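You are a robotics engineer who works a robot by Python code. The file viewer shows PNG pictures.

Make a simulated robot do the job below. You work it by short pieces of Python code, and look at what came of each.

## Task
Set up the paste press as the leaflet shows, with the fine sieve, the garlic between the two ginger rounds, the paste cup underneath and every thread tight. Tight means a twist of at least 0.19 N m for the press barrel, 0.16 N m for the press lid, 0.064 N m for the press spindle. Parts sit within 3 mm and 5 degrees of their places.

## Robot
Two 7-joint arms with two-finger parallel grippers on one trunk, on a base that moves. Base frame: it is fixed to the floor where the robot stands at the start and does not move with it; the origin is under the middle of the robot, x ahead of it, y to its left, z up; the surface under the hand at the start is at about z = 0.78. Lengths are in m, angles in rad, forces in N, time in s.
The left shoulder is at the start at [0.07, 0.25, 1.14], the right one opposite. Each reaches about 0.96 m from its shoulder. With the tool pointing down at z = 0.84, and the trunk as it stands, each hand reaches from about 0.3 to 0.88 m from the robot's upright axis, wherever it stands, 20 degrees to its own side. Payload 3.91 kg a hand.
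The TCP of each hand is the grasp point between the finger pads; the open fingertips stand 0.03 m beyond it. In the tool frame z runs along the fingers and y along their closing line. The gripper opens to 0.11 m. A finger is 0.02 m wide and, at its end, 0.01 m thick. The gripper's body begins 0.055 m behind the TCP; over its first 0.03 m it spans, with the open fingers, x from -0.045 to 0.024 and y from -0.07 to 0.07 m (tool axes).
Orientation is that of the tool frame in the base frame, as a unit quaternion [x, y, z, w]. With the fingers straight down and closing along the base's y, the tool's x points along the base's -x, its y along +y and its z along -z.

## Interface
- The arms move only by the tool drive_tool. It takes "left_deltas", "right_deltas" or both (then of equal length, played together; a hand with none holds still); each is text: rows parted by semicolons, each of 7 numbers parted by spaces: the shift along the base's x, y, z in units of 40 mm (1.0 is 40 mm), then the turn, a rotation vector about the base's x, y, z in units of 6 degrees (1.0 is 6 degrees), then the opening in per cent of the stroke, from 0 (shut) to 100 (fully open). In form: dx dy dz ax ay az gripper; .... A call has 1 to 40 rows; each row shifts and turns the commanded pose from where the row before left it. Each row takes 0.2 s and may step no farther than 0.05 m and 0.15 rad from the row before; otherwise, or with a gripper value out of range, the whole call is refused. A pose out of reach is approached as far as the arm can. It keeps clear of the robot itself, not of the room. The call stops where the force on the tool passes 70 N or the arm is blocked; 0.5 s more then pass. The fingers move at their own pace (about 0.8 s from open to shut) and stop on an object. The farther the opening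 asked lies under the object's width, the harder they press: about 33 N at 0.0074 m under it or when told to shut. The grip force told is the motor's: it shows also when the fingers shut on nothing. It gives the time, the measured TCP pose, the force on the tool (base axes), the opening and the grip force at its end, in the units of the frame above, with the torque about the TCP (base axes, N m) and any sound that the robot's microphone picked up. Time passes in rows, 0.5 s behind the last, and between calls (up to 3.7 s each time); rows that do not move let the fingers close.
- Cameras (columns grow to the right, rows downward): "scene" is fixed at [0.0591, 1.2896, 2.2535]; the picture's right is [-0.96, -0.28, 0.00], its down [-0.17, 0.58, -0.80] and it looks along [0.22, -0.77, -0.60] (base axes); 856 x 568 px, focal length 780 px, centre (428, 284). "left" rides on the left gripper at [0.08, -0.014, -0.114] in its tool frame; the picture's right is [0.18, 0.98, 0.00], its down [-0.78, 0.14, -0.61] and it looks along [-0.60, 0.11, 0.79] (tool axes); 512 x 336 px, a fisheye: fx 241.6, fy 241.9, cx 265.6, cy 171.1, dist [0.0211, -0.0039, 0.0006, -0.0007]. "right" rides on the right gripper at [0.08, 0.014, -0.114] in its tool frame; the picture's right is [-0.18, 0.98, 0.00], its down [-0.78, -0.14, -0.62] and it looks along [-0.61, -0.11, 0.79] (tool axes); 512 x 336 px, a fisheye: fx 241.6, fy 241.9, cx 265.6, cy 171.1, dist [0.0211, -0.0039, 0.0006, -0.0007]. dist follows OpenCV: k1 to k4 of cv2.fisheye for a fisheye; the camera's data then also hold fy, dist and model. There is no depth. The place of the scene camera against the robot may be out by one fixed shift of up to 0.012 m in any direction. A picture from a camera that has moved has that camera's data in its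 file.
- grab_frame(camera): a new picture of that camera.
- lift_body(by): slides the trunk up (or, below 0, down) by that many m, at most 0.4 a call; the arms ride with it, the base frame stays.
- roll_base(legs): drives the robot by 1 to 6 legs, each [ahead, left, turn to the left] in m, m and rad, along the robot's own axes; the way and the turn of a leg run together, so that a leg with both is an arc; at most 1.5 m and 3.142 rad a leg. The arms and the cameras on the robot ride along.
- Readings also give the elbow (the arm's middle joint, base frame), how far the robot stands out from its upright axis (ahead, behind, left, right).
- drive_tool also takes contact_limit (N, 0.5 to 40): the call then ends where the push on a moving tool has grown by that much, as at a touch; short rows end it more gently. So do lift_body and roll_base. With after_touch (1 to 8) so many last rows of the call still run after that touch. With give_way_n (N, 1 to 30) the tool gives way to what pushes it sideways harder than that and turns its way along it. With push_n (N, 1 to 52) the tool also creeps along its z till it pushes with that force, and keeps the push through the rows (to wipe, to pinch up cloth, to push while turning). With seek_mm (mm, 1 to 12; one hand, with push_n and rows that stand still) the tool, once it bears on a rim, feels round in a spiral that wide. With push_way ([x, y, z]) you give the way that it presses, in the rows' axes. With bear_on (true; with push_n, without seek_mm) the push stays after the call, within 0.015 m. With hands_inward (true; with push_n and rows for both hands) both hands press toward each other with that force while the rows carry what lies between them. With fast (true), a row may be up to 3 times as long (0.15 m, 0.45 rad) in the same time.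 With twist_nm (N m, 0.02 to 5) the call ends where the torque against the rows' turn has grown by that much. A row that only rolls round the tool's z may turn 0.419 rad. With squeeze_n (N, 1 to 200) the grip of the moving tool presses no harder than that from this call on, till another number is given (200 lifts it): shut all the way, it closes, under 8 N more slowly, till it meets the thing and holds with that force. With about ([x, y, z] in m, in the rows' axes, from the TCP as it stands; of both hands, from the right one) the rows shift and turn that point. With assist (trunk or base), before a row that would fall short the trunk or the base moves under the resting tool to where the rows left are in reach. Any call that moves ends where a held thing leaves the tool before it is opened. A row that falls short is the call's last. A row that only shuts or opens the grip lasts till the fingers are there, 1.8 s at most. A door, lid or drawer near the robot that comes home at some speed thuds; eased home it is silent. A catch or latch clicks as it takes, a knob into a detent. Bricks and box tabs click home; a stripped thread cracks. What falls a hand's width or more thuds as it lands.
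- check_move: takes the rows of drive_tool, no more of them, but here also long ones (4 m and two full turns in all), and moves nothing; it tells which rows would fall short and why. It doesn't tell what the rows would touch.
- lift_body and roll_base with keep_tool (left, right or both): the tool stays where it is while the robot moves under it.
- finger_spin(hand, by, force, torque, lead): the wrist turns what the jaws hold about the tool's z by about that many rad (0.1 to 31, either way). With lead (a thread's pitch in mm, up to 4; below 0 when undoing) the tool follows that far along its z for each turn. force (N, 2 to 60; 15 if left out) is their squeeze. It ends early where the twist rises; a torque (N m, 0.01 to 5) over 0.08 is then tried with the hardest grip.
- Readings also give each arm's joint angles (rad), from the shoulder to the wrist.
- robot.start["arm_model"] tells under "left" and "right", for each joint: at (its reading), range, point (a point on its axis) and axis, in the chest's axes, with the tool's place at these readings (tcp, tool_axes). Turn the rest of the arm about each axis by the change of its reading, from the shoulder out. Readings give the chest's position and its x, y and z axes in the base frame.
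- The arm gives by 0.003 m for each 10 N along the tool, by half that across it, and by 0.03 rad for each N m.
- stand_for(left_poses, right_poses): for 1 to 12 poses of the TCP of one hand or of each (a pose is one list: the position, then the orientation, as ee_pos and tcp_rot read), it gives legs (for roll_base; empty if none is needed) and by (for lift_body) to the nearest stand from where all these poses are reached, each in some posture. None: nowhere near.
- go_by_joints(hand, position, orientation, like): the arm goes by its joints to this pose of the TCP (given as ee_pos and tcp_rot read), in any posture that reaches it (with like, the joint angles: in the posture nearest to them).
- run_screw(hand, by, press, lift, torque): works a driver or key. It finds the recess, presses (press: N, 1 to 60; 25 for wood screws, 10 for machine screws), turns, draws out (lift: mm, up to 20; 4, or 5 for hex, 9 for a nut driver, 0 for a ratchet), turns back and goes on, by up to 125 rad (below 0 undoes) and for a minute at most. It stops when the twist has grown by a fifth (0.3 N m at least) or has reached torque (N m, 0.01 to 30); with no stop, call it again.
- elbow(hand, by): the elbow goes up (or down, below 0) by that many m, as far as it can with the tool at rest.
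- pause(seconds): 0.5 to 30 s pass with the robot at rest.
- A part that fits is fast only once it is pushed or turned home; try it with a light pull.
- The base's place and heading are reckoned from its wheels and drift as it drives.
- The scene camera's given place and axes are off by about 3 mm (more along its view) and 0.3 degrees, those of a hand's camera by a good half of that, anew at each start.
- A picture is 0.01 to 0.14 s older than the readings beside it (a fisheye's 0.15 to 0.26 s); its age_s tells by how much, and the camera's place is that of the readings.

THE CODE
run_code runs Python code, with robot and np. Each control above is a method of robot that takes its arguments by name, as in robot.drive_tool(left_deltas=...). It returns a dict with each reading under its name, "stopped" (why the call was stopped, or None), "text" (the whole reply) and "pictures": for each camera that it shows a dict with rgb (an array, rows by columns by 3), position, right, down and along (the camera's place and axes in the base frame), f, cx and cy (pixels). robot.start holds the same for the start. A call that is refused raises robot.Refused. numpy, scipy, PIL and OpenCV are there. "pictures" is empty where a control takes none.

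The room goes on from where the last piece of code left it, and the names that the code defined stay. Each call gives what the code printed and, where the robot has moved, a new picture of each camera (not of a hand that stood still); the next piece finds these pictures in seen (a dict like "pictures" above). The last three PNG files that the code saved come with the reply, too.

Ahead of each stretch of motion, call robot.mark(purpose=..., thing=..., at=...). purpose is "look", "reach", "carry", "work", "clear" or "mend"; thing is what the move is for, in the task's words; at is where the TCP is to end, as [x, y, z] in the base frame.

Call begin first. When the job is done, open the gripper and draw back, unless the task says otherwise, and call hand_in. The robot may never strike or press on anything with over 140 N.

Request:
begin()

```text
The code runs in /workdir/runs/start0.
clock: 0.0
left_ee_pos: [0.5773, -0.0284, 1.1043]
left_tcp_rot: [-0.001, 1.0, 0.001, 0.0]
left_wrist_force: [0.2, 0.0, 0.7]
left_ft_torque: [0.01, 0.03, 0.0]
left_gripper_width: 0.11
left_finger_force: 0.1
left_joint angles: [1.724, 0.211, -1.37, 1.484, -1.438, 1.813, -1.838]
left_elbow: [0.4612, 0.3179, 1.2058]
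right_ee_pos: [0.3898, -0.5739, 1.089]
right_tcp_rot: [-0.001, 1.0, 0.001, -0.001]
right_wrist_force: [-0.4, -0.4, -0.1]
right_ft_torque: [0.01, 0.01, 0.0]
right_gripper_width: 0.11
right_finger_force: 0.0
right_joint angles: [0.394, 2.054, -0.387, 1.929, 2.004, -1.463, 0.147]
right_elbow: [0.0177, -0.6066, 1.3126]
trunk travel left (down, up): [-0.575, 0.365]
robot x, y, heading: [-0.0004, 0.0008, -0.002]
stands out: [0.625, 0.29, 0.385, 0.685]
chest position: [0.0039, -0.0008, 1.1394]
chest axes: [[1.0, 0.0, -0.0031], [0.0, 1.0, 0.0019], [0.0031, -0.0019, 1.0]]
at 0 s; pictures: scene, right, left
```

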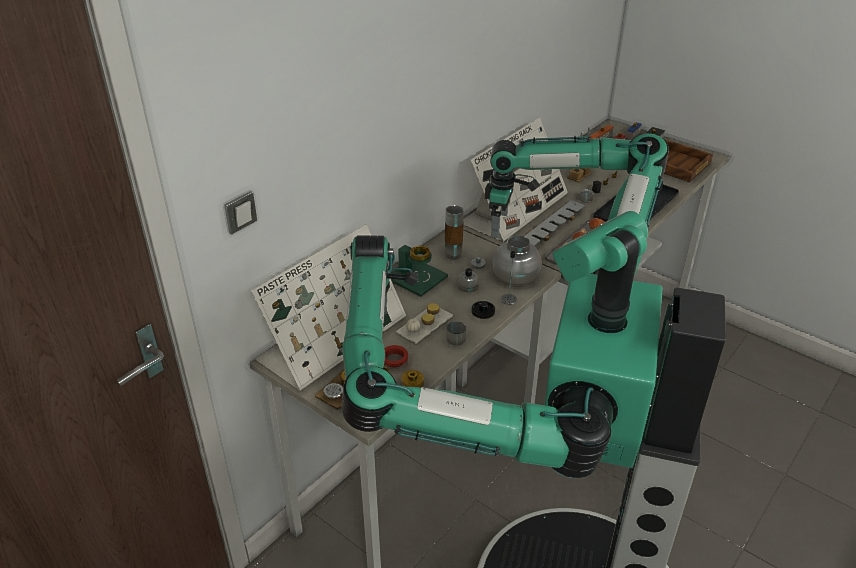

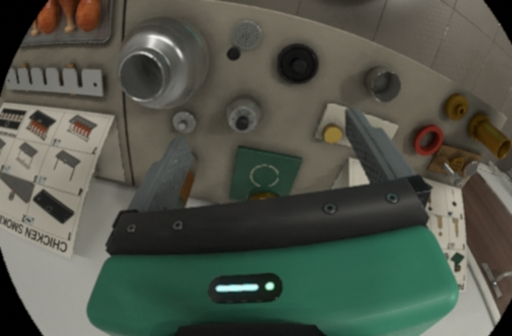

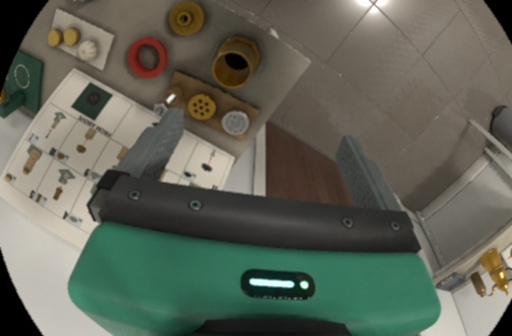

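```python
import numpy as np, cv2
from PIL import Image
print(robot.start.keys())
P=robot.start['pictures']
for k,v in P.items():
    print(k,{a:(b if a!='rgb' else b.shape) for a,b in v.items()})
def crop(pic,box,s,name):
    im=Image.fromarray(pic['rgb']).crop(box)
    im=im.resize((int(im.width*s),int(im.height*s)),Image.BICUBIC); im.save(name)
crop(P['scene'],(240,190,560,440),4,'a.png')
crop(P['left'],(0,0,300,240),4,'b.png')
crop(P['right'],(100,0,512,240),3,'c.png')
print(robot.start['arm_model'])
```

```text
dict_keys(['stopped', 'text', 'clock', 'left_ee_pos', 'left_tcp_rot', 'left_wrist_force', 'left_ft_torque', 'left_gripper_width', 'left_finger_force', 'left_joint angles', 'left_elbow', 'right_ee_pos', 'right_tcp_rot', 'right_wrist_force', 'right_ft_torque', 'right_gripper_width', 'right_finger_force', 'right_joint angles', 'right_elbow', 'trunk travel left (down, up)', 'robot x, y, heading', 'stands out', 'chest position', 'chest axes', 'pictures', 'arm_model'])
scene {'position': array([0.0591, 1.2896, 2.2535]), 'right': array([-0.9612, -0.2758,  0.    ]), 'down': array([-0.1655,  0.5768, -0.7999]), 'along': array([ 0.2206, -0.7689, -0.6001]), 'f': 780.3, 'cx': 428.0, 'cy': 284.0, 'age_s': 0.019, 'rgb': (568, 856, 3)}
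right {'position': array([ 0.3095, -0.5587,  1.2022]), 'right': array([ 1.802e-01,  9.837e-01, -1.000e-04]), 'down': array([ 0.7763, -0.1422,  0.614 ]), 'along': array([ 0.6039, -0.1107, -0.7893]), 'f': 241.6, 'cx': 265.6, 'cy': 171.1, 'fy': 241.9, 'dist': array([ 0.0211, -0.0039,  0.0006, -0.0007]), 'model': 'fisheye', 'age_s': 0.169, 'rgb': (336, 512, 3)}
left {'position': array([ 0.4982, -0.042 ,  1.2175]), 'right': array([-0.1805,  0.9836,  0.0014]), 'down': array([0.7772, 0.1417, 0.6131]), 'along': array([ 0.6028,  0.1118, -0.79  ]), 'f': 241.6, 'cx': 265.6, 'cy': 171.1, 'fy': 241.9, 'dist': array([ 0.0211, -0.0039,  0.0006, -0.0007]), 'model': 'fisheye', 'age_s': 0.189, 'rgb': (336, 512, 3)}
{'left': {'at': [1.72508, 0.21118, -1.36973, 1.48423, -1.43867, 1.8127, -1.83713], 'range': [[-1.15192, 2.96706], [-0.40143, 2.56563], [-2.56563, 2.56563], [0.03491, 2.51327], [-2.86234, 2.86234], [-2.00713, 2.00713], [-3.00197, 3.00197]], 'point': [[0.0664, 0.1765, 0.0002], [0.0664, 0.2521, 0.0001], [0.1823, 0.2773, 0.0184], [0.4562, 0.3169, 0.0659], [0.5052, 0.212, 0.0973], [0.5692, -0.0235, 0.1586], [0.5695, -0.0237, 0.1036]], 'axis': [[0.0, -1.0, 0.0019], [-0.1568, 0.0019, 0.9876], [-0.9657, -0.2098, -0.1529], [0.195, -0.197, -0.9608], [-0.2544, 0.9359, -0.2435], [0.9647, 0.2634, 0.0046], [-0.0055, 0.0027, 1.0]], 'slides': [False, False, False, False, False, False, False], 'tcp': [0.5703, -0.024, -0.0314], 'tool_axes': [[-1.0, -0.0001, -0.0055], [-0.0001, 1.0, -0.0027], [0.0055, -0.0027, -1.0]]}, 'right': {'at': [0.39444, 2.05408, -0.38746, 1.92859, 2.00399, -1.46241, 0.14713], 'range': [[-1.15192, 2.96706], [-0.40143, 2.56563], [-2.56563, 2.56563], [0.03491, 2.51327], [-2.86234, 2.86234], [-2.00713, 2.00713], [-3.00197, 3.00197]], 'point': [[0.0664, -0.1722, 0.0009], [0.0664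, -0.2478, 0.001], [0.0448, -0.354, 0.0526], [0.0141, -0.6052, 0.1741], [0.1341, -0.6058, 0.1702], [0.3817, -0.5692, 0.1442], [0.382, -0.5694, 0.0892]], 'axis': [[0.0, -1.0, 0.0019], [-0.922, -0.0007, -0.3872], [-0.18, -0.8846, 0.4301], [0.0309, 0.432, 0.9014], [0.984, 0.1454, -0.1034], [0.1465, -0.9892, 0.0034], [0.0053, -0.0027, -1.0]], 'slides': [False, False, False, False, False, False, False], 'tcp': [0.3827, -0.5697, -0.0458], 'tool_axes': [[-1.0, 0.0001, -0.0053], [0.0001, 1.0, -0.0027], [0.0053, -0.0027, -1.0]]}}
at 0 s; pictures: a.png, b.png, c.png
```

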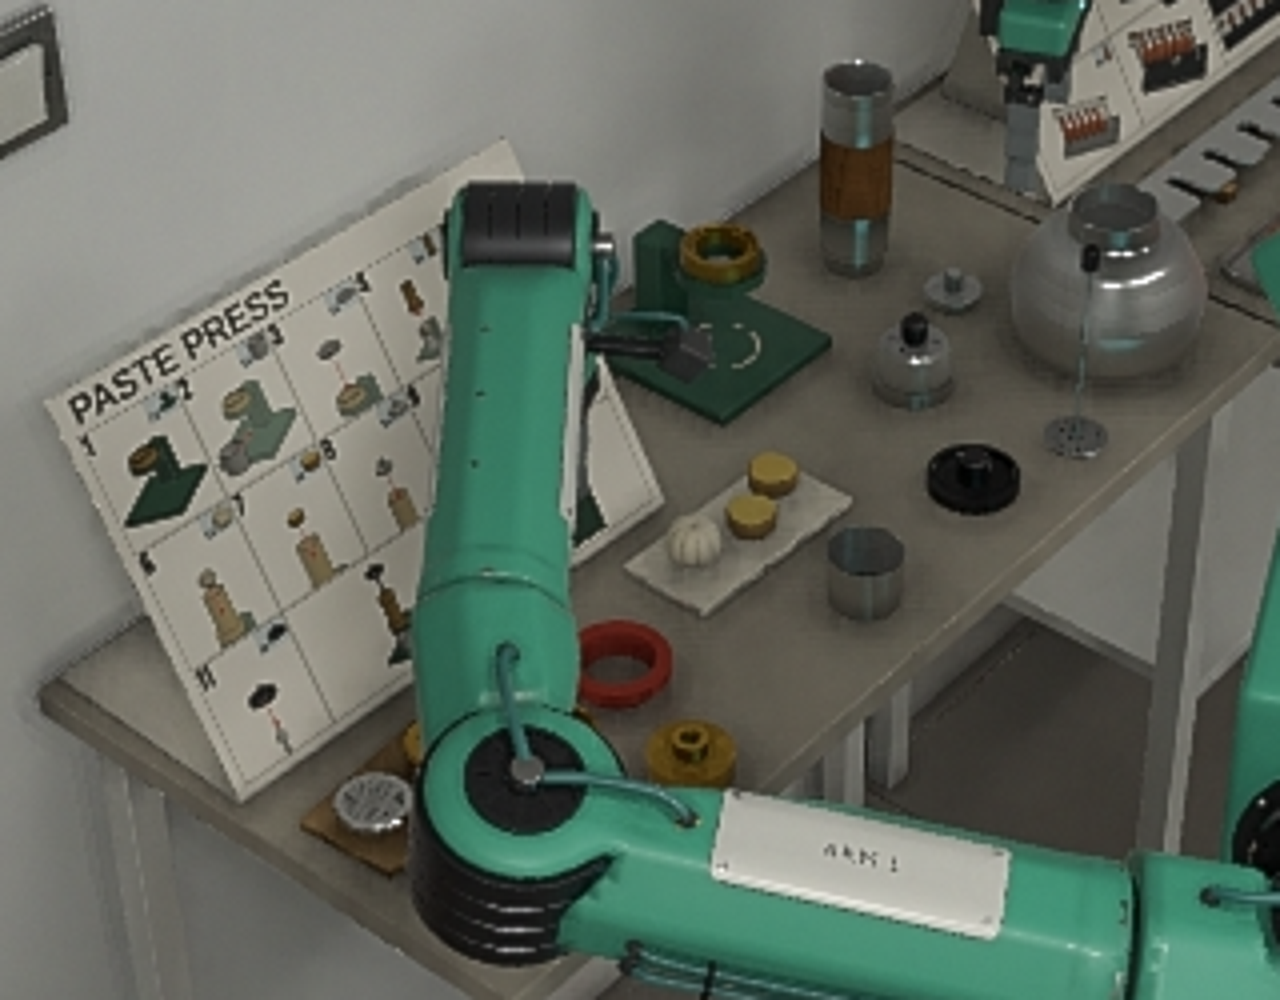

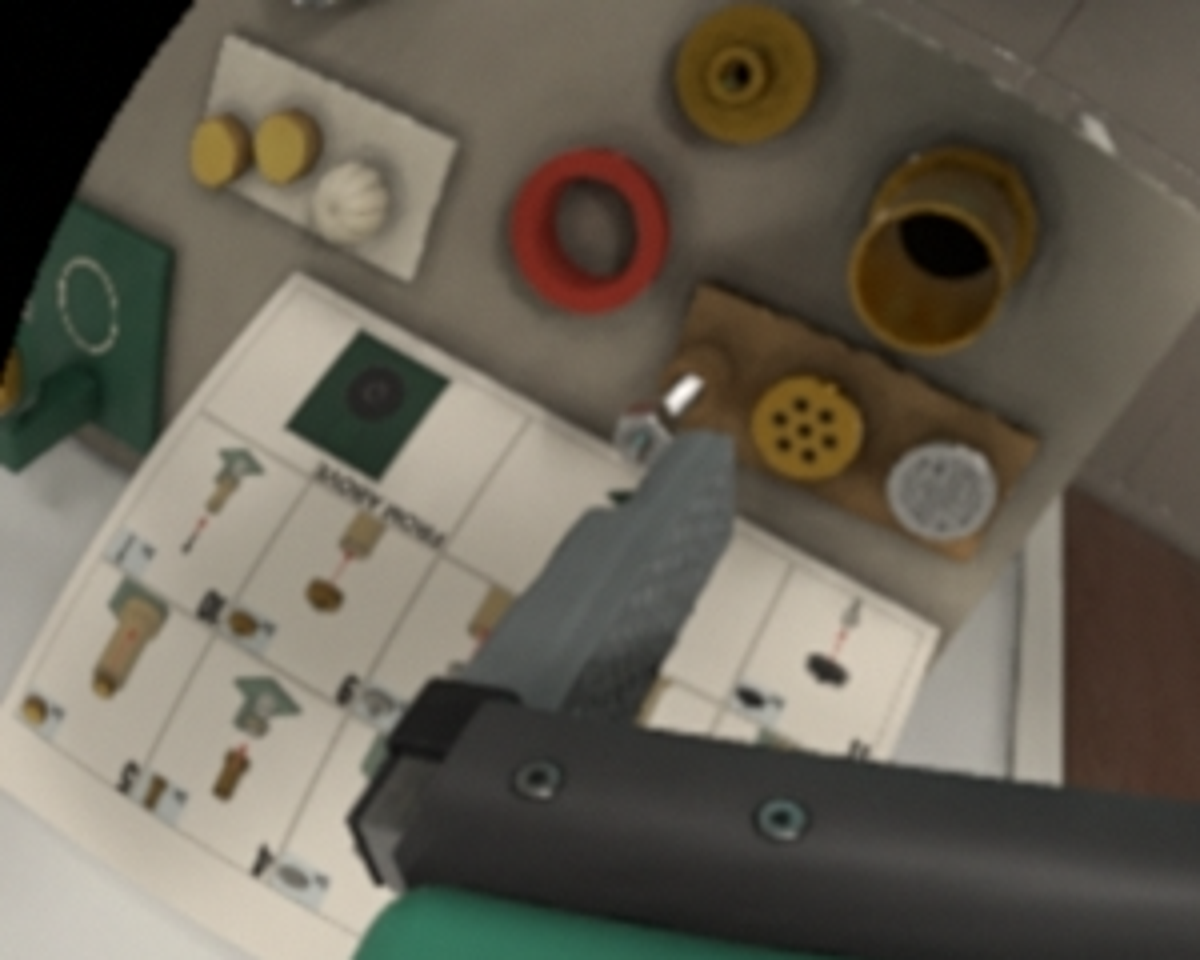

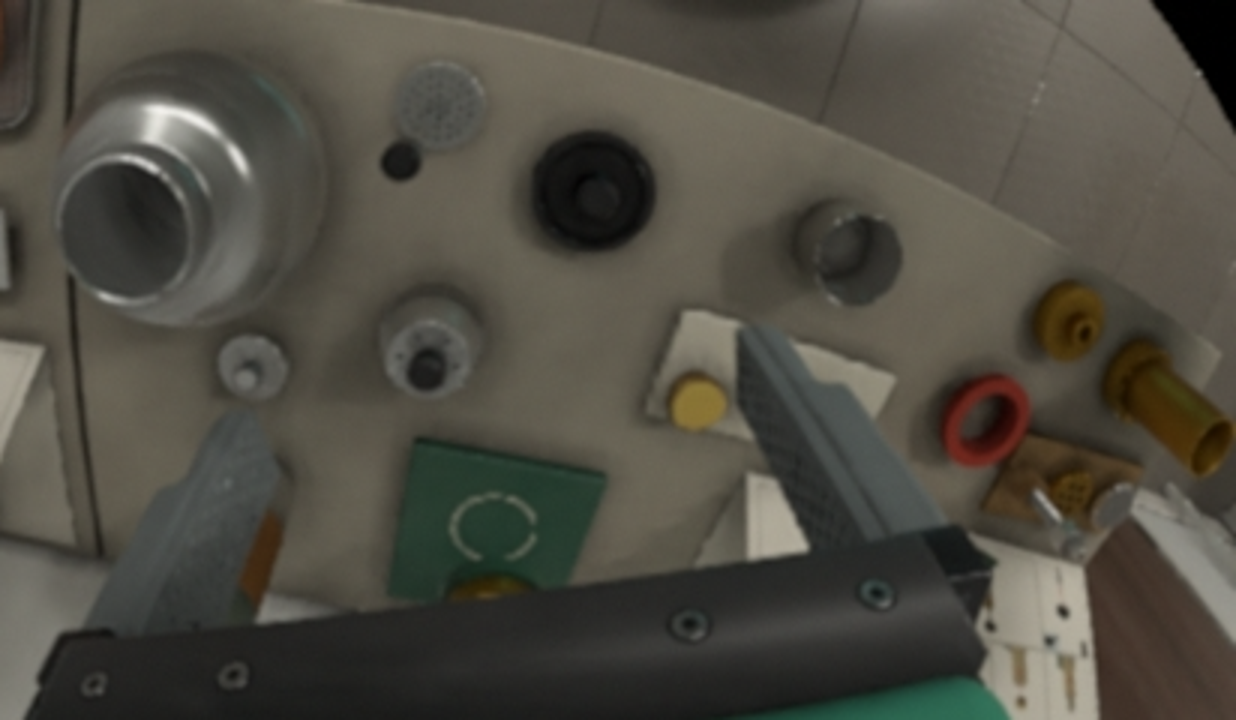

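```python
from scipy.spatial.transform import Rotation as Rot
def camR(p):
    R=np.stack([p['right'],p['down'],p['along']],1)
    u,s,vt=np.linalg.svd(R); return u@vt
def project(p,X):
    X=np.asarray(X,float); sh=X.shape[:-1]; X=X.reshape(-1,3)
    c=(X-p['position'])@camR(p)
    if 'dist' in p:
        r=np.hypot(c[:,0],c[:,1]); th=np.arctan2(r,c[:,2]); k=p['dist']
        td=th*(1+k[0]*th**2+k[1]*th**4+k[2]*th**6+k[3]*th**8)
        s=td/np.maximum(r,1e-9)
        uv=np.stack([p['f']*s*c[:,0]+p['cx'],p['fy']*s*c[:,1]+p['cy']],1)
    else:
        uv=np.stack([p['f']*c[:,0]/c[:,2]+p['cx'],p['f']*c[:,1]/c[:,2]+p['cy']],1)
    return uv.reshape(sh+(2,))
def ray(p,u,v):
    if 'dist' in p:
        a=(u-p['cx'])/p['f']; b=(v-p['cy'])/p['fy']; td=np.hypot(a,b); th=td; k=p['dist']
        for i in range(20):
            th=td/(1+k[0]*th**2+k[1]*th**4+k[2]*th**6+k[3]*th**8)
        d=np.array([np.sin(th)*a/max(td,1e-9),np.sin(th)*b/max(td,1e-9),np.cos(th)])
    else:
        d=np.array([(u-p['cx'])/p['f'],(v-p['cy'])/p['f'],1]); d/=np.linalg.norm(d)
    return camR(p)@d
def onz(p,u,v,z):
    d=ray(p,u,v); o=p['position']; return o+d*(z-o[2])/d[2]
def tri(obs):
    A=np.zeros((3,3));b=np.zeros(3)
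    for p,u,v in obs:
        d=ray(p,u,v);M=np.eye(3)-np.outer(d,d);A+=M;b+=M@p['position']
    X=np.linalg.solve(A,b)
    return X,[np.round(project(p,X)-[u,v],1) for p,u,v in obs]
def avg(cam,n=8):
    fs=[robot.grab_frame(camera=cam)['pictures'][cam] for i in range(n)]
    p=dict(fs[-1]); p['rgb']=np.clip(np.mean([f['rgb'].astype(float) for f in fs],0)+.5,0,255).astype(np.uint8); return p
def warp(p,O,A,B,res,W,H):
    j,i=np.meshgrid(np.arange(W),np.arange(H))
    X=np.asarray(O)+j[...,None]*res*np.asarray(A)+i[...,None]*res*np.asarray(B)
    uv=project(p,X).astype(np.float32)
    return cv2.remap(p['rgb'],uv[...,0],uv[...,1],cv2.INTER_CUBIC)
np.set_printoptions(precision=4,suppress=True)
S0=avg('scene');L0=avg('left');R0=avg('right')
def s4(u,v): return (240+u/4-.375,190+v/4-.375)
def l4(u,v): return (u/4-.375,v/4-.375)
def r3(u,v): return (100+u/3-.33,v/3-.33)
pts={'ginger1':((771,468),(218,152),(697,402)),
'garlic':((694,530),(350,205),None),
'redring':((618,655),(590,232),(987,420)),
'lidtop':((690,738),(738,75),(1083,330)),
'fine':((373,800),(942,492),(1113,505)),
'clothA':((626,568),(413,281),None),
'clothB':((704,611),(457,143),(896,376)),
'clothC':((852,501),(230,35),(685,311)),
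'leafBR':((665,502),(297,271),(750,474)),
'leafBL':((240,800),(941,630),None),
'plate1':((722,421),(172,250),(606,476)),
'plate2':((831,341),None,(418,438)),
'cuptop':((865,550),None,(857,260)),
'black':((974,458),None,(597,197)),
'circle':((729,346),(87,305),(493,527)),
'leafTR':((505,139),None,None),
'barreltop':(None,(929,277),(1212,447)),
'spindletop':(None,(640,437),(1072,545)),
'coarse':(None,(805,430),(1075,493)),
}
for k,(s,l,r) in pts.items():
    ob=[]
    if s: ob.append((S0,*s4(*s)))
    if l: ob.append((L0,*l4(*l)))
    if r: ob.append((R0,*r3(*r)))
    if len(ob)>1: print(k,*tri(ob))
crop(S0,(240,215,410,395),6,'a.png')
```

```text
ginger1 [ 0.5527 -0.472   0.7973] [array([-0.6, -0.2]), array([ 0.3, -1.3]), array([-0.2,  0.4])]
garlic [ 0.5842 -0.3731  0.8071] [array([-1.1,  0.2]), array([-0.7, -1.4])]
redring [ 0.5986 -0.2405  0.7974] [array([-0.9, -0. ]), array([-0.1, -1.8]), array([-0. ,  0.4])]
lidtop [ 0.5244 -0.1699  0.8044] [array([-0.8, -0.6]), array([ 1. , -1.5]), array([-0.5,  0. ])]
fine [ 0.7094 -0.0615  0.7984] [array([-0.7, -0.5]), array([ 0.4, -1.3]), array([-0. ,  0.1])]
clothA [ 0.6338 -0.3617  0.7702] [array([-1.2, -0.2]), array([-0.2, -1.7])]
clothB [ 0.5598 -0.3199  0.7826] [array([-0.7, -0.5]), array([ 0.6, -1.3]), array([-0.3,  0. ])]
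clothC [ 0.4918 -0.4735  0.7809] [array([-1.1, -1. ]), array([ 0.9, -1. ]), array([-0.4, -1.1])]
leafBR [ 0.6245 -0.4304  0.784 ] [array([-1., -1.]), array([ 0.7, -1.3]), array([-0.1, -0.6])]
leafBL [ 0.8021 -0.0533  0.7814] [array([-0.6, -0.6]), array([ 0.3, -1. ])]
plate1 [ 0.6098 -0.536   0.7832] [array([-0.5, -0.5]), array([ 0.4, -0.8]), array([-0.1, -0.1])]
plate2 [ 0.5545 -0.6588  0.7832] [array([-0.2, -0.2]), array([ 0. , -0.5])]
cuptop [ 0.455 -0.374  0.819] [array([-0.5, -0.2]), array([-0. , -0.9])]
black [ 0.4078 -0.5214  0.8005] [array([-0.4, -0.1]), array([-0.1, -0.7])]
circle [ 0.6336 -0.6218  0.7917] [array([-1.8, -1.1]), array([ 0.3, -2.4]), array([-0.1, -0.3])]
barreltop [ 0.5842 -0.0724  0.8872] [array([ 0.2, -0.3]), array([-0.1,  0.2])]
spindletop [ 0.6671 -0.1845  0.8735] [array([-0.1,  0.3]), array([ 0. , -0.2])]
coarse [ 0.6826 -0.1278  0.806 ] [array([ 0.8, -1.6]), array([-0.3,  1.3])]
at 0 s; pictures: a.png
```

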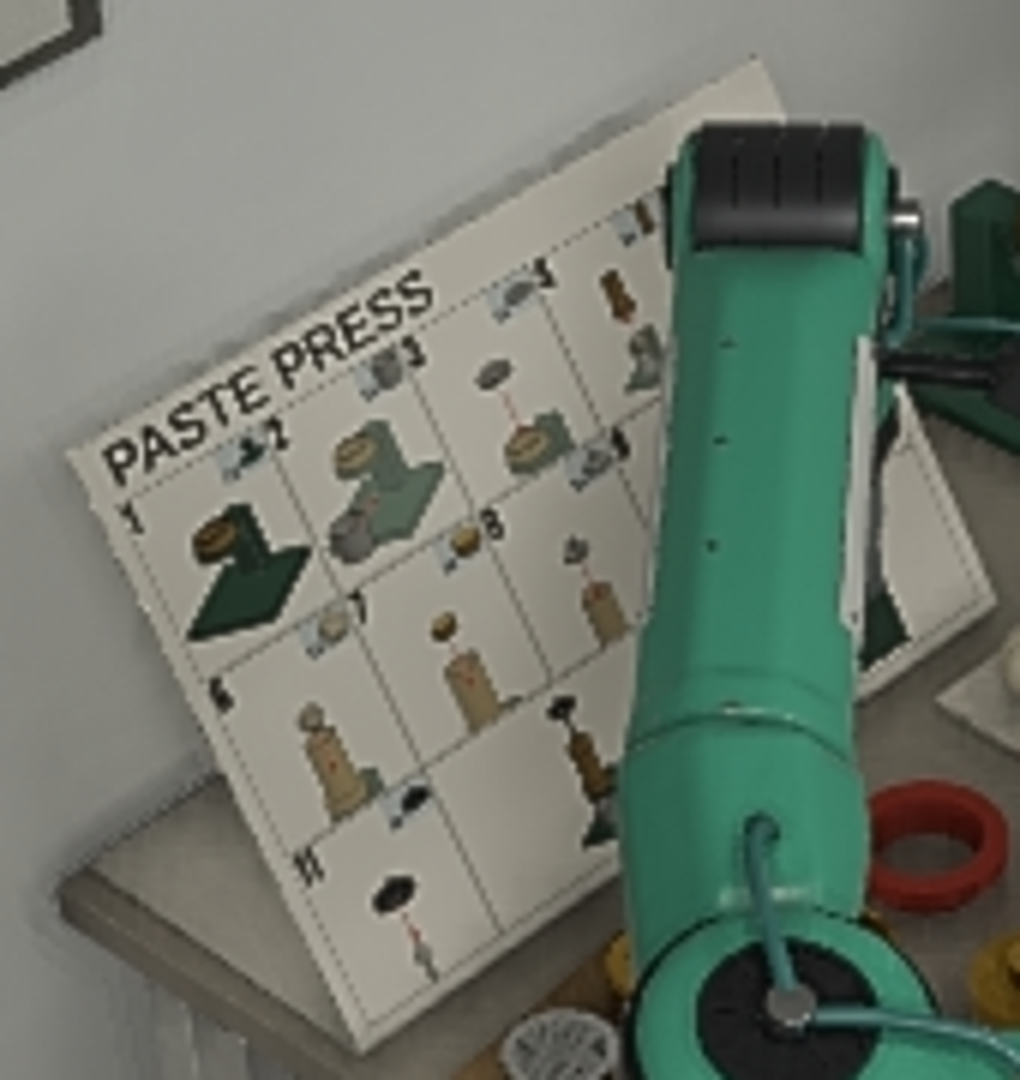

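```python
from scipy.optimize import least_squares
BL=np.array([0.8021,-0.0533,0.7814]);BR=np.array([0.6245,-0.4304,0.7814])
e=(BR-BL);wl=np.linalg.norm(e);e/=wl;n=np.array([-e[1],e[0],0]);print(e,n,wl)
def f(x):
    up=n*x[0]+np.array([0,0,x[1]])
    return np.r_[project(S0,BL+up)-s4(45,403),project(S0,BR+up)-s4(505,139)]
r=least_squares(f,[.1,.2]);print(r.x,r.fun)
up=n*r.x[0]+np.array([0,0,r.x[1]]);hl=np.linalg.norm(up);up/=hl
TL=BL+up*hl
res=0.00035
def leaf(p): return warp(p,TL,e,-up,res,int(wl/res),int(hl/res))
Image.fromarray(leaf(S0)).save('a.png');Image.fromarray(leaf(L0)).save('b.png')
# top view, up=+x, right=-y
def top(p,z,x0=.85,y0=.05,res=.0007,W=1250,H=800):
    return warp(p,[x0,y0,z],[0,-1,0],[-1,0,0],res,W,H)
Image.fromarray(top(R0,.78)).save('c.png')
```

```text
[-0.4261 -0.9047  0.    ] [ 0.9047 -0.4261  0.    ] 0.41682870582530657
[0.1471 0.2571] [ 0.1067 -0.0898 -0.0905  0.0808]
at 0 s; pictures: a.png, b.png, c.png
```

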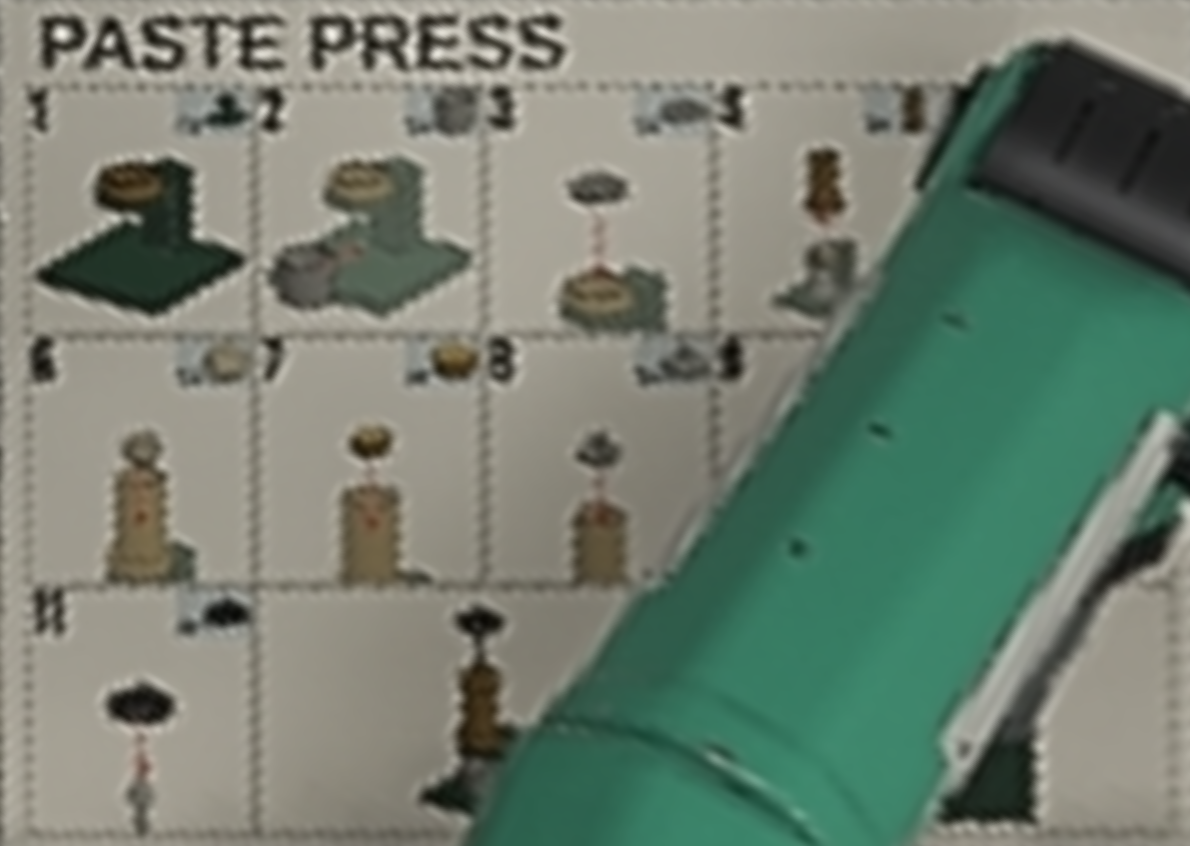

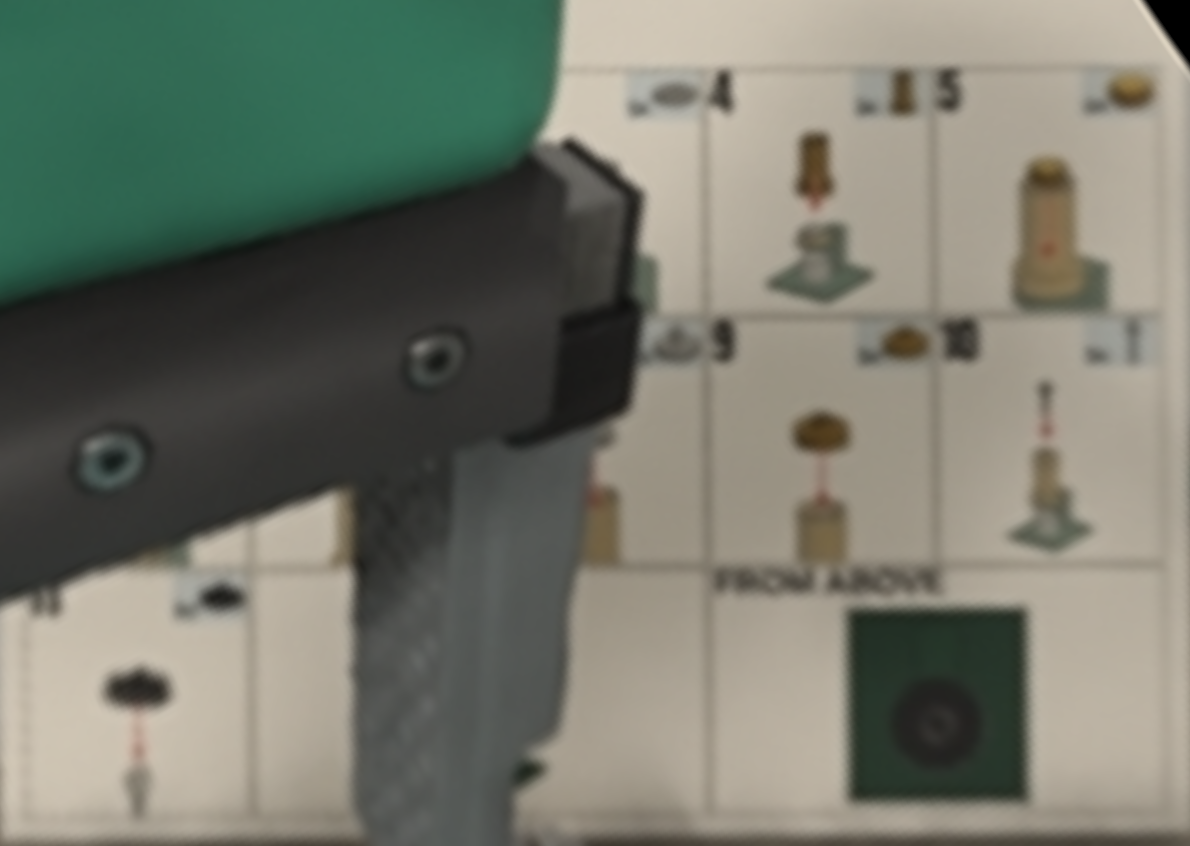

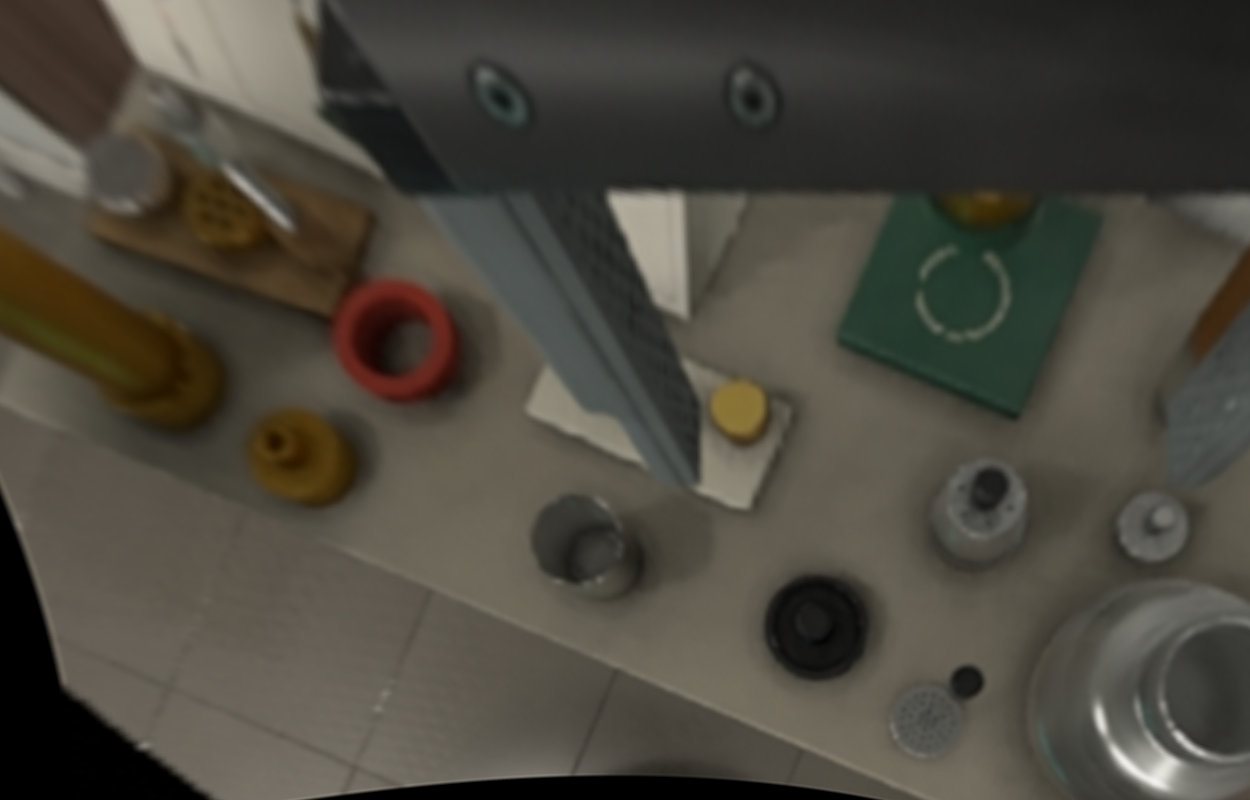

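```python
from PIL import ImageDraw
def circ(c,r,n=90):
    t=np.linspace(0,2*np.pi,n); return np.asarray(c)+r*np.stack([np.cos(t),np.sin(t),0*t],1)
def view(p,C,half,size=900,up=(0,0,1)):
    """virtual pinhole looking at C; half = half width in m at C. returns dict camera with rgb"""
    C=np.asarray(C,float); d=C-p['position']; D=np.linalg.norm(d); d/=D
    r=np.cross(d,up); r/=np.linalg.norm(r); dn=np.cross(d,r)
    img=warp(p,C-r*half-dn*half,r,dn,2*half/size,size,size)
    return dict(rgb=img,position=p['position'],right=r,down=dn,along=d,f=D*size/(2*half),cx=size/2,cy=size/2)
def draw(v,curves=(),gain=1.0,grid=False):
    a=v['rgb']
    if gain!=1: a=(255*(a/255.)**(1/gain)).astype(np.uint8)
    im=Image.fromarray(a); d=ImageDraw.Draw(im)
    cols=['red','cyan','yellow','magenta','lime','white','orange','blue']
    for i,c in enumerate(curves):
        uv=project(v,c)
        for q in uv: d.ellipse([q[0]-1,q[1]-1,q[0]+1,q[1]+1],fill=cols[i%8])
    return im
def side(ims,name):
    W=sum(i.width for i in ims);H=max(i.height for i in ims);o=Image.new('RGB',(W,H));x=0
    for i in ims:o.paste(i,(x,0));x+=i.width
    o.save(name)
vs=view(S0,[.455,-.374,.80],.05,700); vr=view(R0,[.455,-.374,.80],.05,700,up=(1,0,0))
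cv=[circ([.455,-.374,.819],.026),circ([.455,-.374,.78],.026)]
side([draw(vs,cv,1.4),draw(vr,cv,1.4)],'a.png')
vs=view(S0,[.634,-.622,.83],.11,700); vr=view(R0,[.634,-.622,.80],.11,700);vl=view(L0,[.634,-.622,.80],.11,700)
cv=[circ([.634,-.622,.79],.031),circ([.634,-.622,.88],.028)]
side([draw(vs,cv,1.4),draw(vr,cv,1.4),draw(vl,cv,1.4)],'b.png')
vs=view(L0,[.69,-.11,.80],.09,900,up=(1,0,0));vr=view(R0,[.69,-.11,.80],.09,900)
side([draw(vs,[],1.2),draw(vr,[],1.2)],'c.png')
```

```text
at 0 s; pictures: a.png, c.png
```

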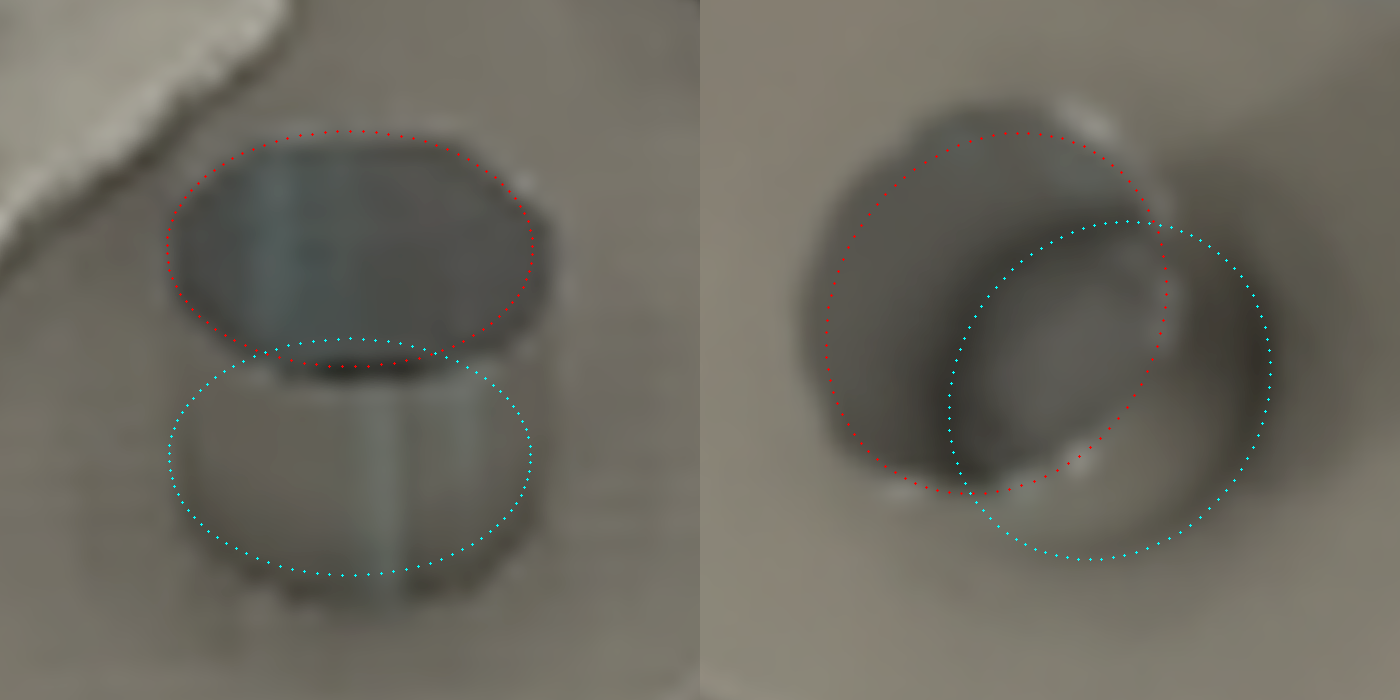

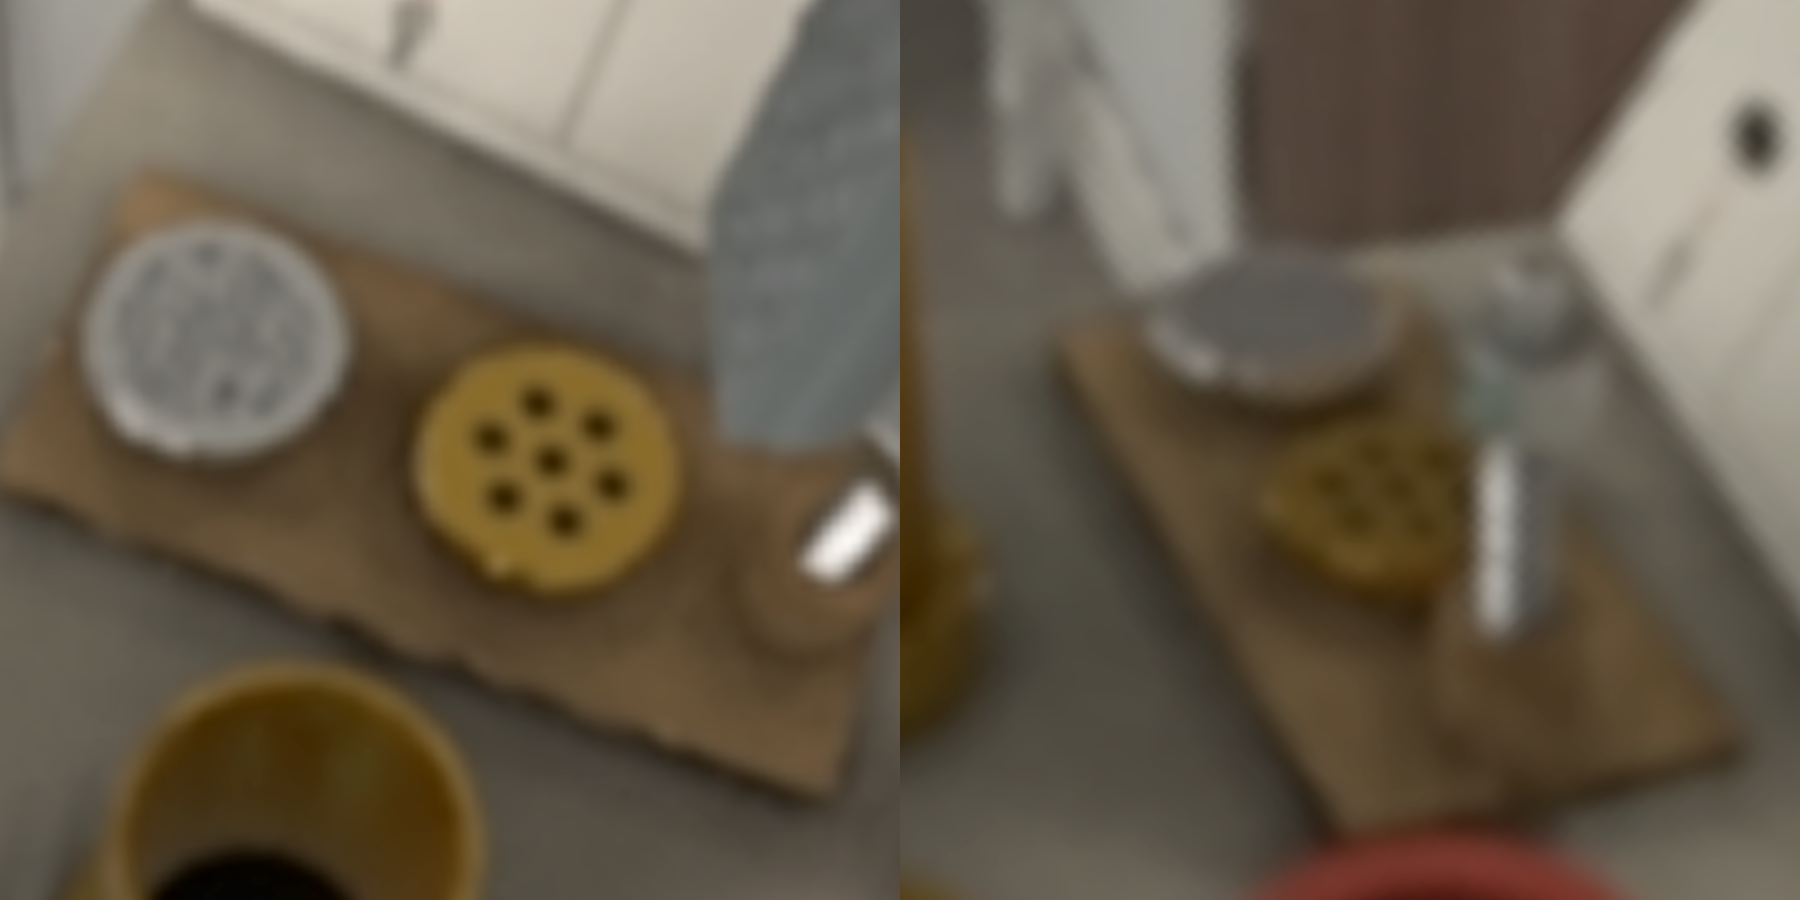

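View /workdir/runs/start0/b.png

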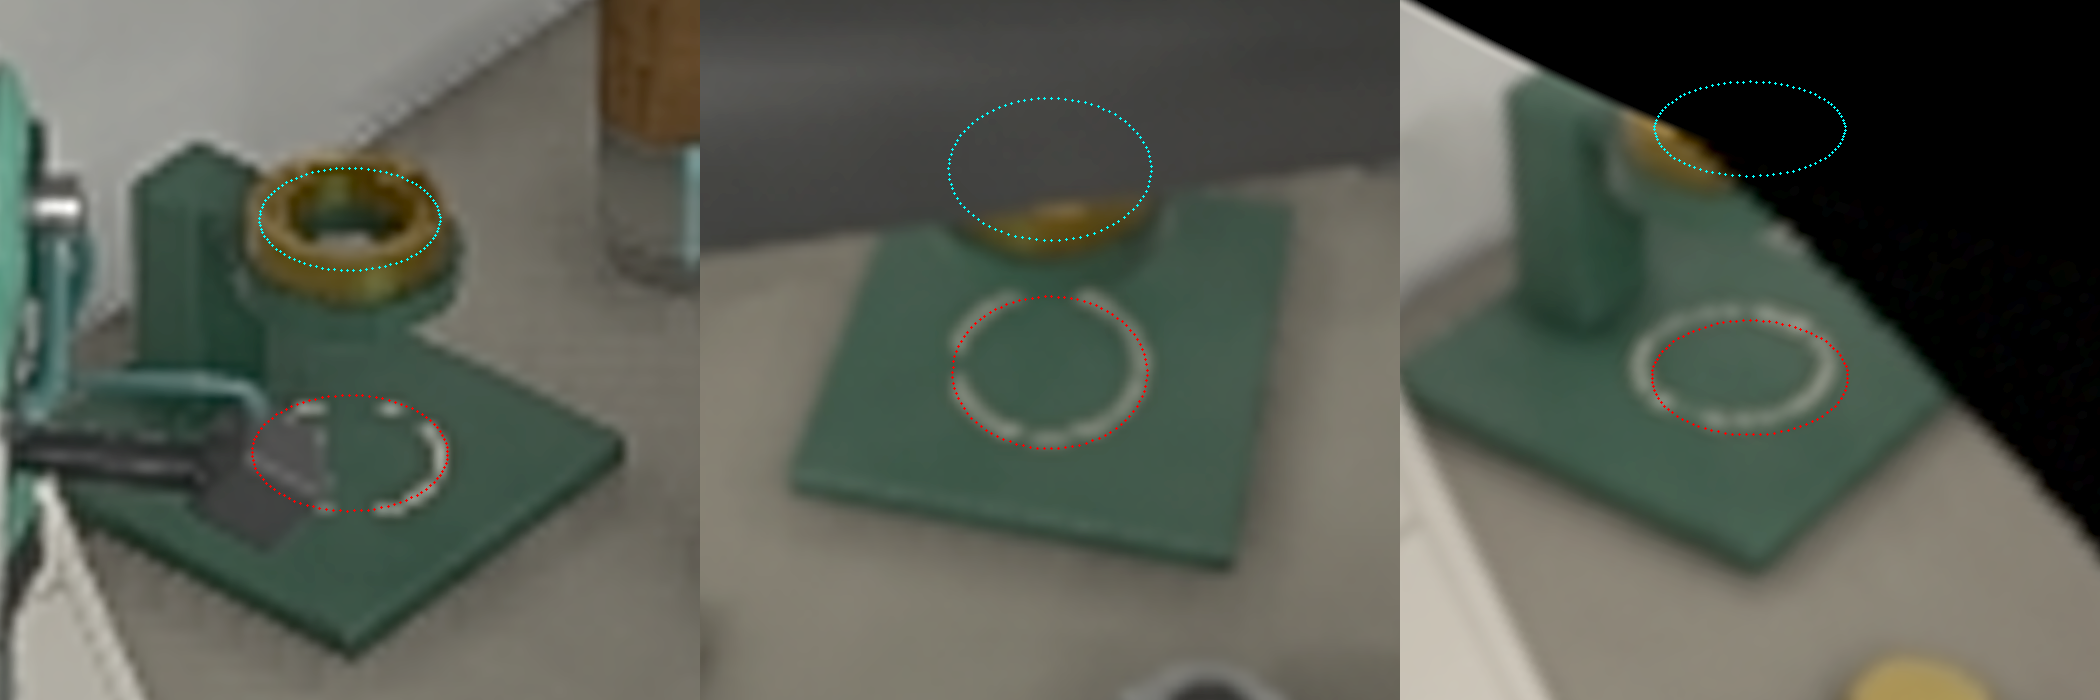

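```python
from scipy.interpolate import CubicSpline, PchipInterpolator
RD=Rot.from_matrix(np.diag([-1.,1,-1]))
def ori(yaw,pitch=0): return Rot.from_euler('z',yaw,degrees=True)*Rot.from_euler('y',-pitch,degrees=True)*RD
ST=dict(robot.start)
def upd(r):
    for k,v in r.items():
        if k not in('pictures',): ST[k]=v
    return r
def pose(h='right'): return np.array(ST[h+'_ee_pos'],float),Rot.from_quat(ST[h+'_tcp_rot'])
GR={'left':100.,'right':100.}
def plan(wps,h='right',v=0.04,w=0.12,n=None,rad=0.04,start=None):
    """wps: list of (pos,Rot or None,grip or None). rounded corners, eased ends. returns rows"""
    p0,R0_=pose(h) if start is None else start[:2]
    Ps=[p0];Rs=[R0_];Gs=[GR[h] if start is None else start[2]]
    for p,R,g in wps:
        Ps.append(np.array(p,float));Rs.append(R if R is not None else Rs[-1]);Gs.append(g if g is not None else Gs[-1])
    rv=[(R*R0_.inv()).as_rotvec() for R in Rs]
    Q=np.array([np.r_[p,r,g] for p,r,g in zip(Ps,rv,Gs)])
    def ln(a,b): return max(np.linalg.norm(a[:3]-b[:3])/v,np.linalg.norm(a[3:6]-b[3:6])/w,1e-6)
    D=[Q[0]]
    for i in range(1,len(Q)-1):
        l0=np.linalg.norm(Q[i,:3]-Q[i-1,:3]);l1=np.linalg.norm(Q[i+1,:3]-Q[i,:3])
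        a=Q[i]+(Q[i-1]-Q[i])*min(.5,rad/max(l0,1e-6)); b=Q[i]+(Q[i+1]-Q[i])*min(.5,rad/max(l1,1e-6))
        for t in np.linspace(0,1,15): D.append((1-t)**2*a+2*t*(1-t)*Q[i]+t*t*b)
    D.append(Q[-1]);D=np.array(D)
    s=np.r_[0,np.cumsum([ln(D[i],D[i+1]) for i in range(len(D)-1)])]
    L=s[-1]
    def prof(N):
        k=np.arange(N)+.5; q=np.minimum(1,np.minimum(k/2.0,(N-k)/2.5)); return q
    if n is None:
        n=1
        while prof(n).sum()<L: n+=1
    u=np.r_[0,np.cumsum(prof(n))];u=u/u[-1]*L
    S=np.stack([np.interp(u,s,D[:,j]) for j in range(7)],1)
    rows=[]
    for i in range(1,len(S)):
        dr=(Rot.from_rotvec(S[i,3:6])*Rot.from_rotvec(S[i-1,3:6]).inv()).as_rotvec()
        rows.append(np.r_[(S[i,:3]-S[i-1,:3])/.04,dr/np.radians(6),np.clip(S[i,6],0,100)])
    return np.array(rows)
def txt(rows): return '; '.join(' '.join('%.4f'%x for x in r) for r in rows)
def show(r,h='right'):
    p,R=pose(h); M=R.as_matrix()
    print('t',r.get('clock'),'stop:',r['stopped'],'| pos',p,'yaw %.1f'%np.degrees(np.arctan2(-M[0,1],M[1,1])),'z',M[:,2],'F',ST[h+'_wrist_force'],'T',ST[h+'_ft_torque'],'w',ST[h+'_gripper_width'],'gf',ST[h+'_finger_force'],'q',ST[h+'_joint angles'])
    for line in r['text'].split('\n'):
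        if not line.startswith(('left_','right_','clock','trunk','robot x','stands out','chest')): print('  >',line)
def drive(rows,h='right',**kw):
    r=upd(robot.drive_tool(**{h+'_deltas':txt(rows)},**kw)); GR[h]=float(rows[-1][6]); show(r,h); return r
def go(wps,h='right',v=0.04,w=0.12,n=None,rad=0.04,**kw): return drive(plan(wps,h,v,w,n,rad),h,**kw)
def chk(wps,h='right',start=None):
    p,R=pose(h);rows=[]
    for q,Rq,g in wps:
        Rq=Rq if Rq is not None else R
        rows.append(np.r_[(np.array(q)-p)/.04,(Rq*R.inv()).as_rotvec()/np.radians(6),g or 50]);p=np.array(q);R=Rq
    print(robot.check_move(**{h+'_deltas':txt(rows)})['text'])
Rc=ori(-30,50); dz=Rc.as_matrix()[:,2]
G=np.array([.455,-.374,.809]); g0=G-.018*dz; hd=np.array([np.cos(np.radians(-30)),np.sin(np.radians(-30)),0])
pre=g0-.025*hd+[0,0,.07]
PR=np.array([.634,-.622,0])
chk([(pre,Rc,100),(g0,Rc,100),(g0+[0,0,.06],Rc,50),(PR+[0,0,.84]-.09*hd,Rc,50),(PR+[0,0,.83]-.014*hd,Rc,50)])
chk([([.70,-.06,.95],ori(-20),100),([.709,-.06,.82],ori(-20),100),([.584,-.07,.9],ori(-20),100),([.584,-.07,1.05],ori(-20),100),(PR+[0,0,1.05],ori(-25),50),(PR+[0,0,.9],ori(-25),50),(PR+[0,0,1.15],ori(-25),50)])
chk([([.42,.22,1.10],None,100)],'left')
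```

```text
right hand would fall short: row 1, 2 (row 1: joint 4 at its end (1 is at the shoulder); short by 0.096 m and 0.332 rad; another posture of the arm reaches the last pose; with assist the robot looks for a place from which the rows are in reach)
right hand would fall short: row 3, 4, 5 (row 3: the arm would meet the other arm; short by 0.074 m and 0.0 rad; another posture of the arm reaches the last pose; with assist the robot looks for a place from which the rows are in reach)
every row is in reach
at 0 s; pictures: scene
```

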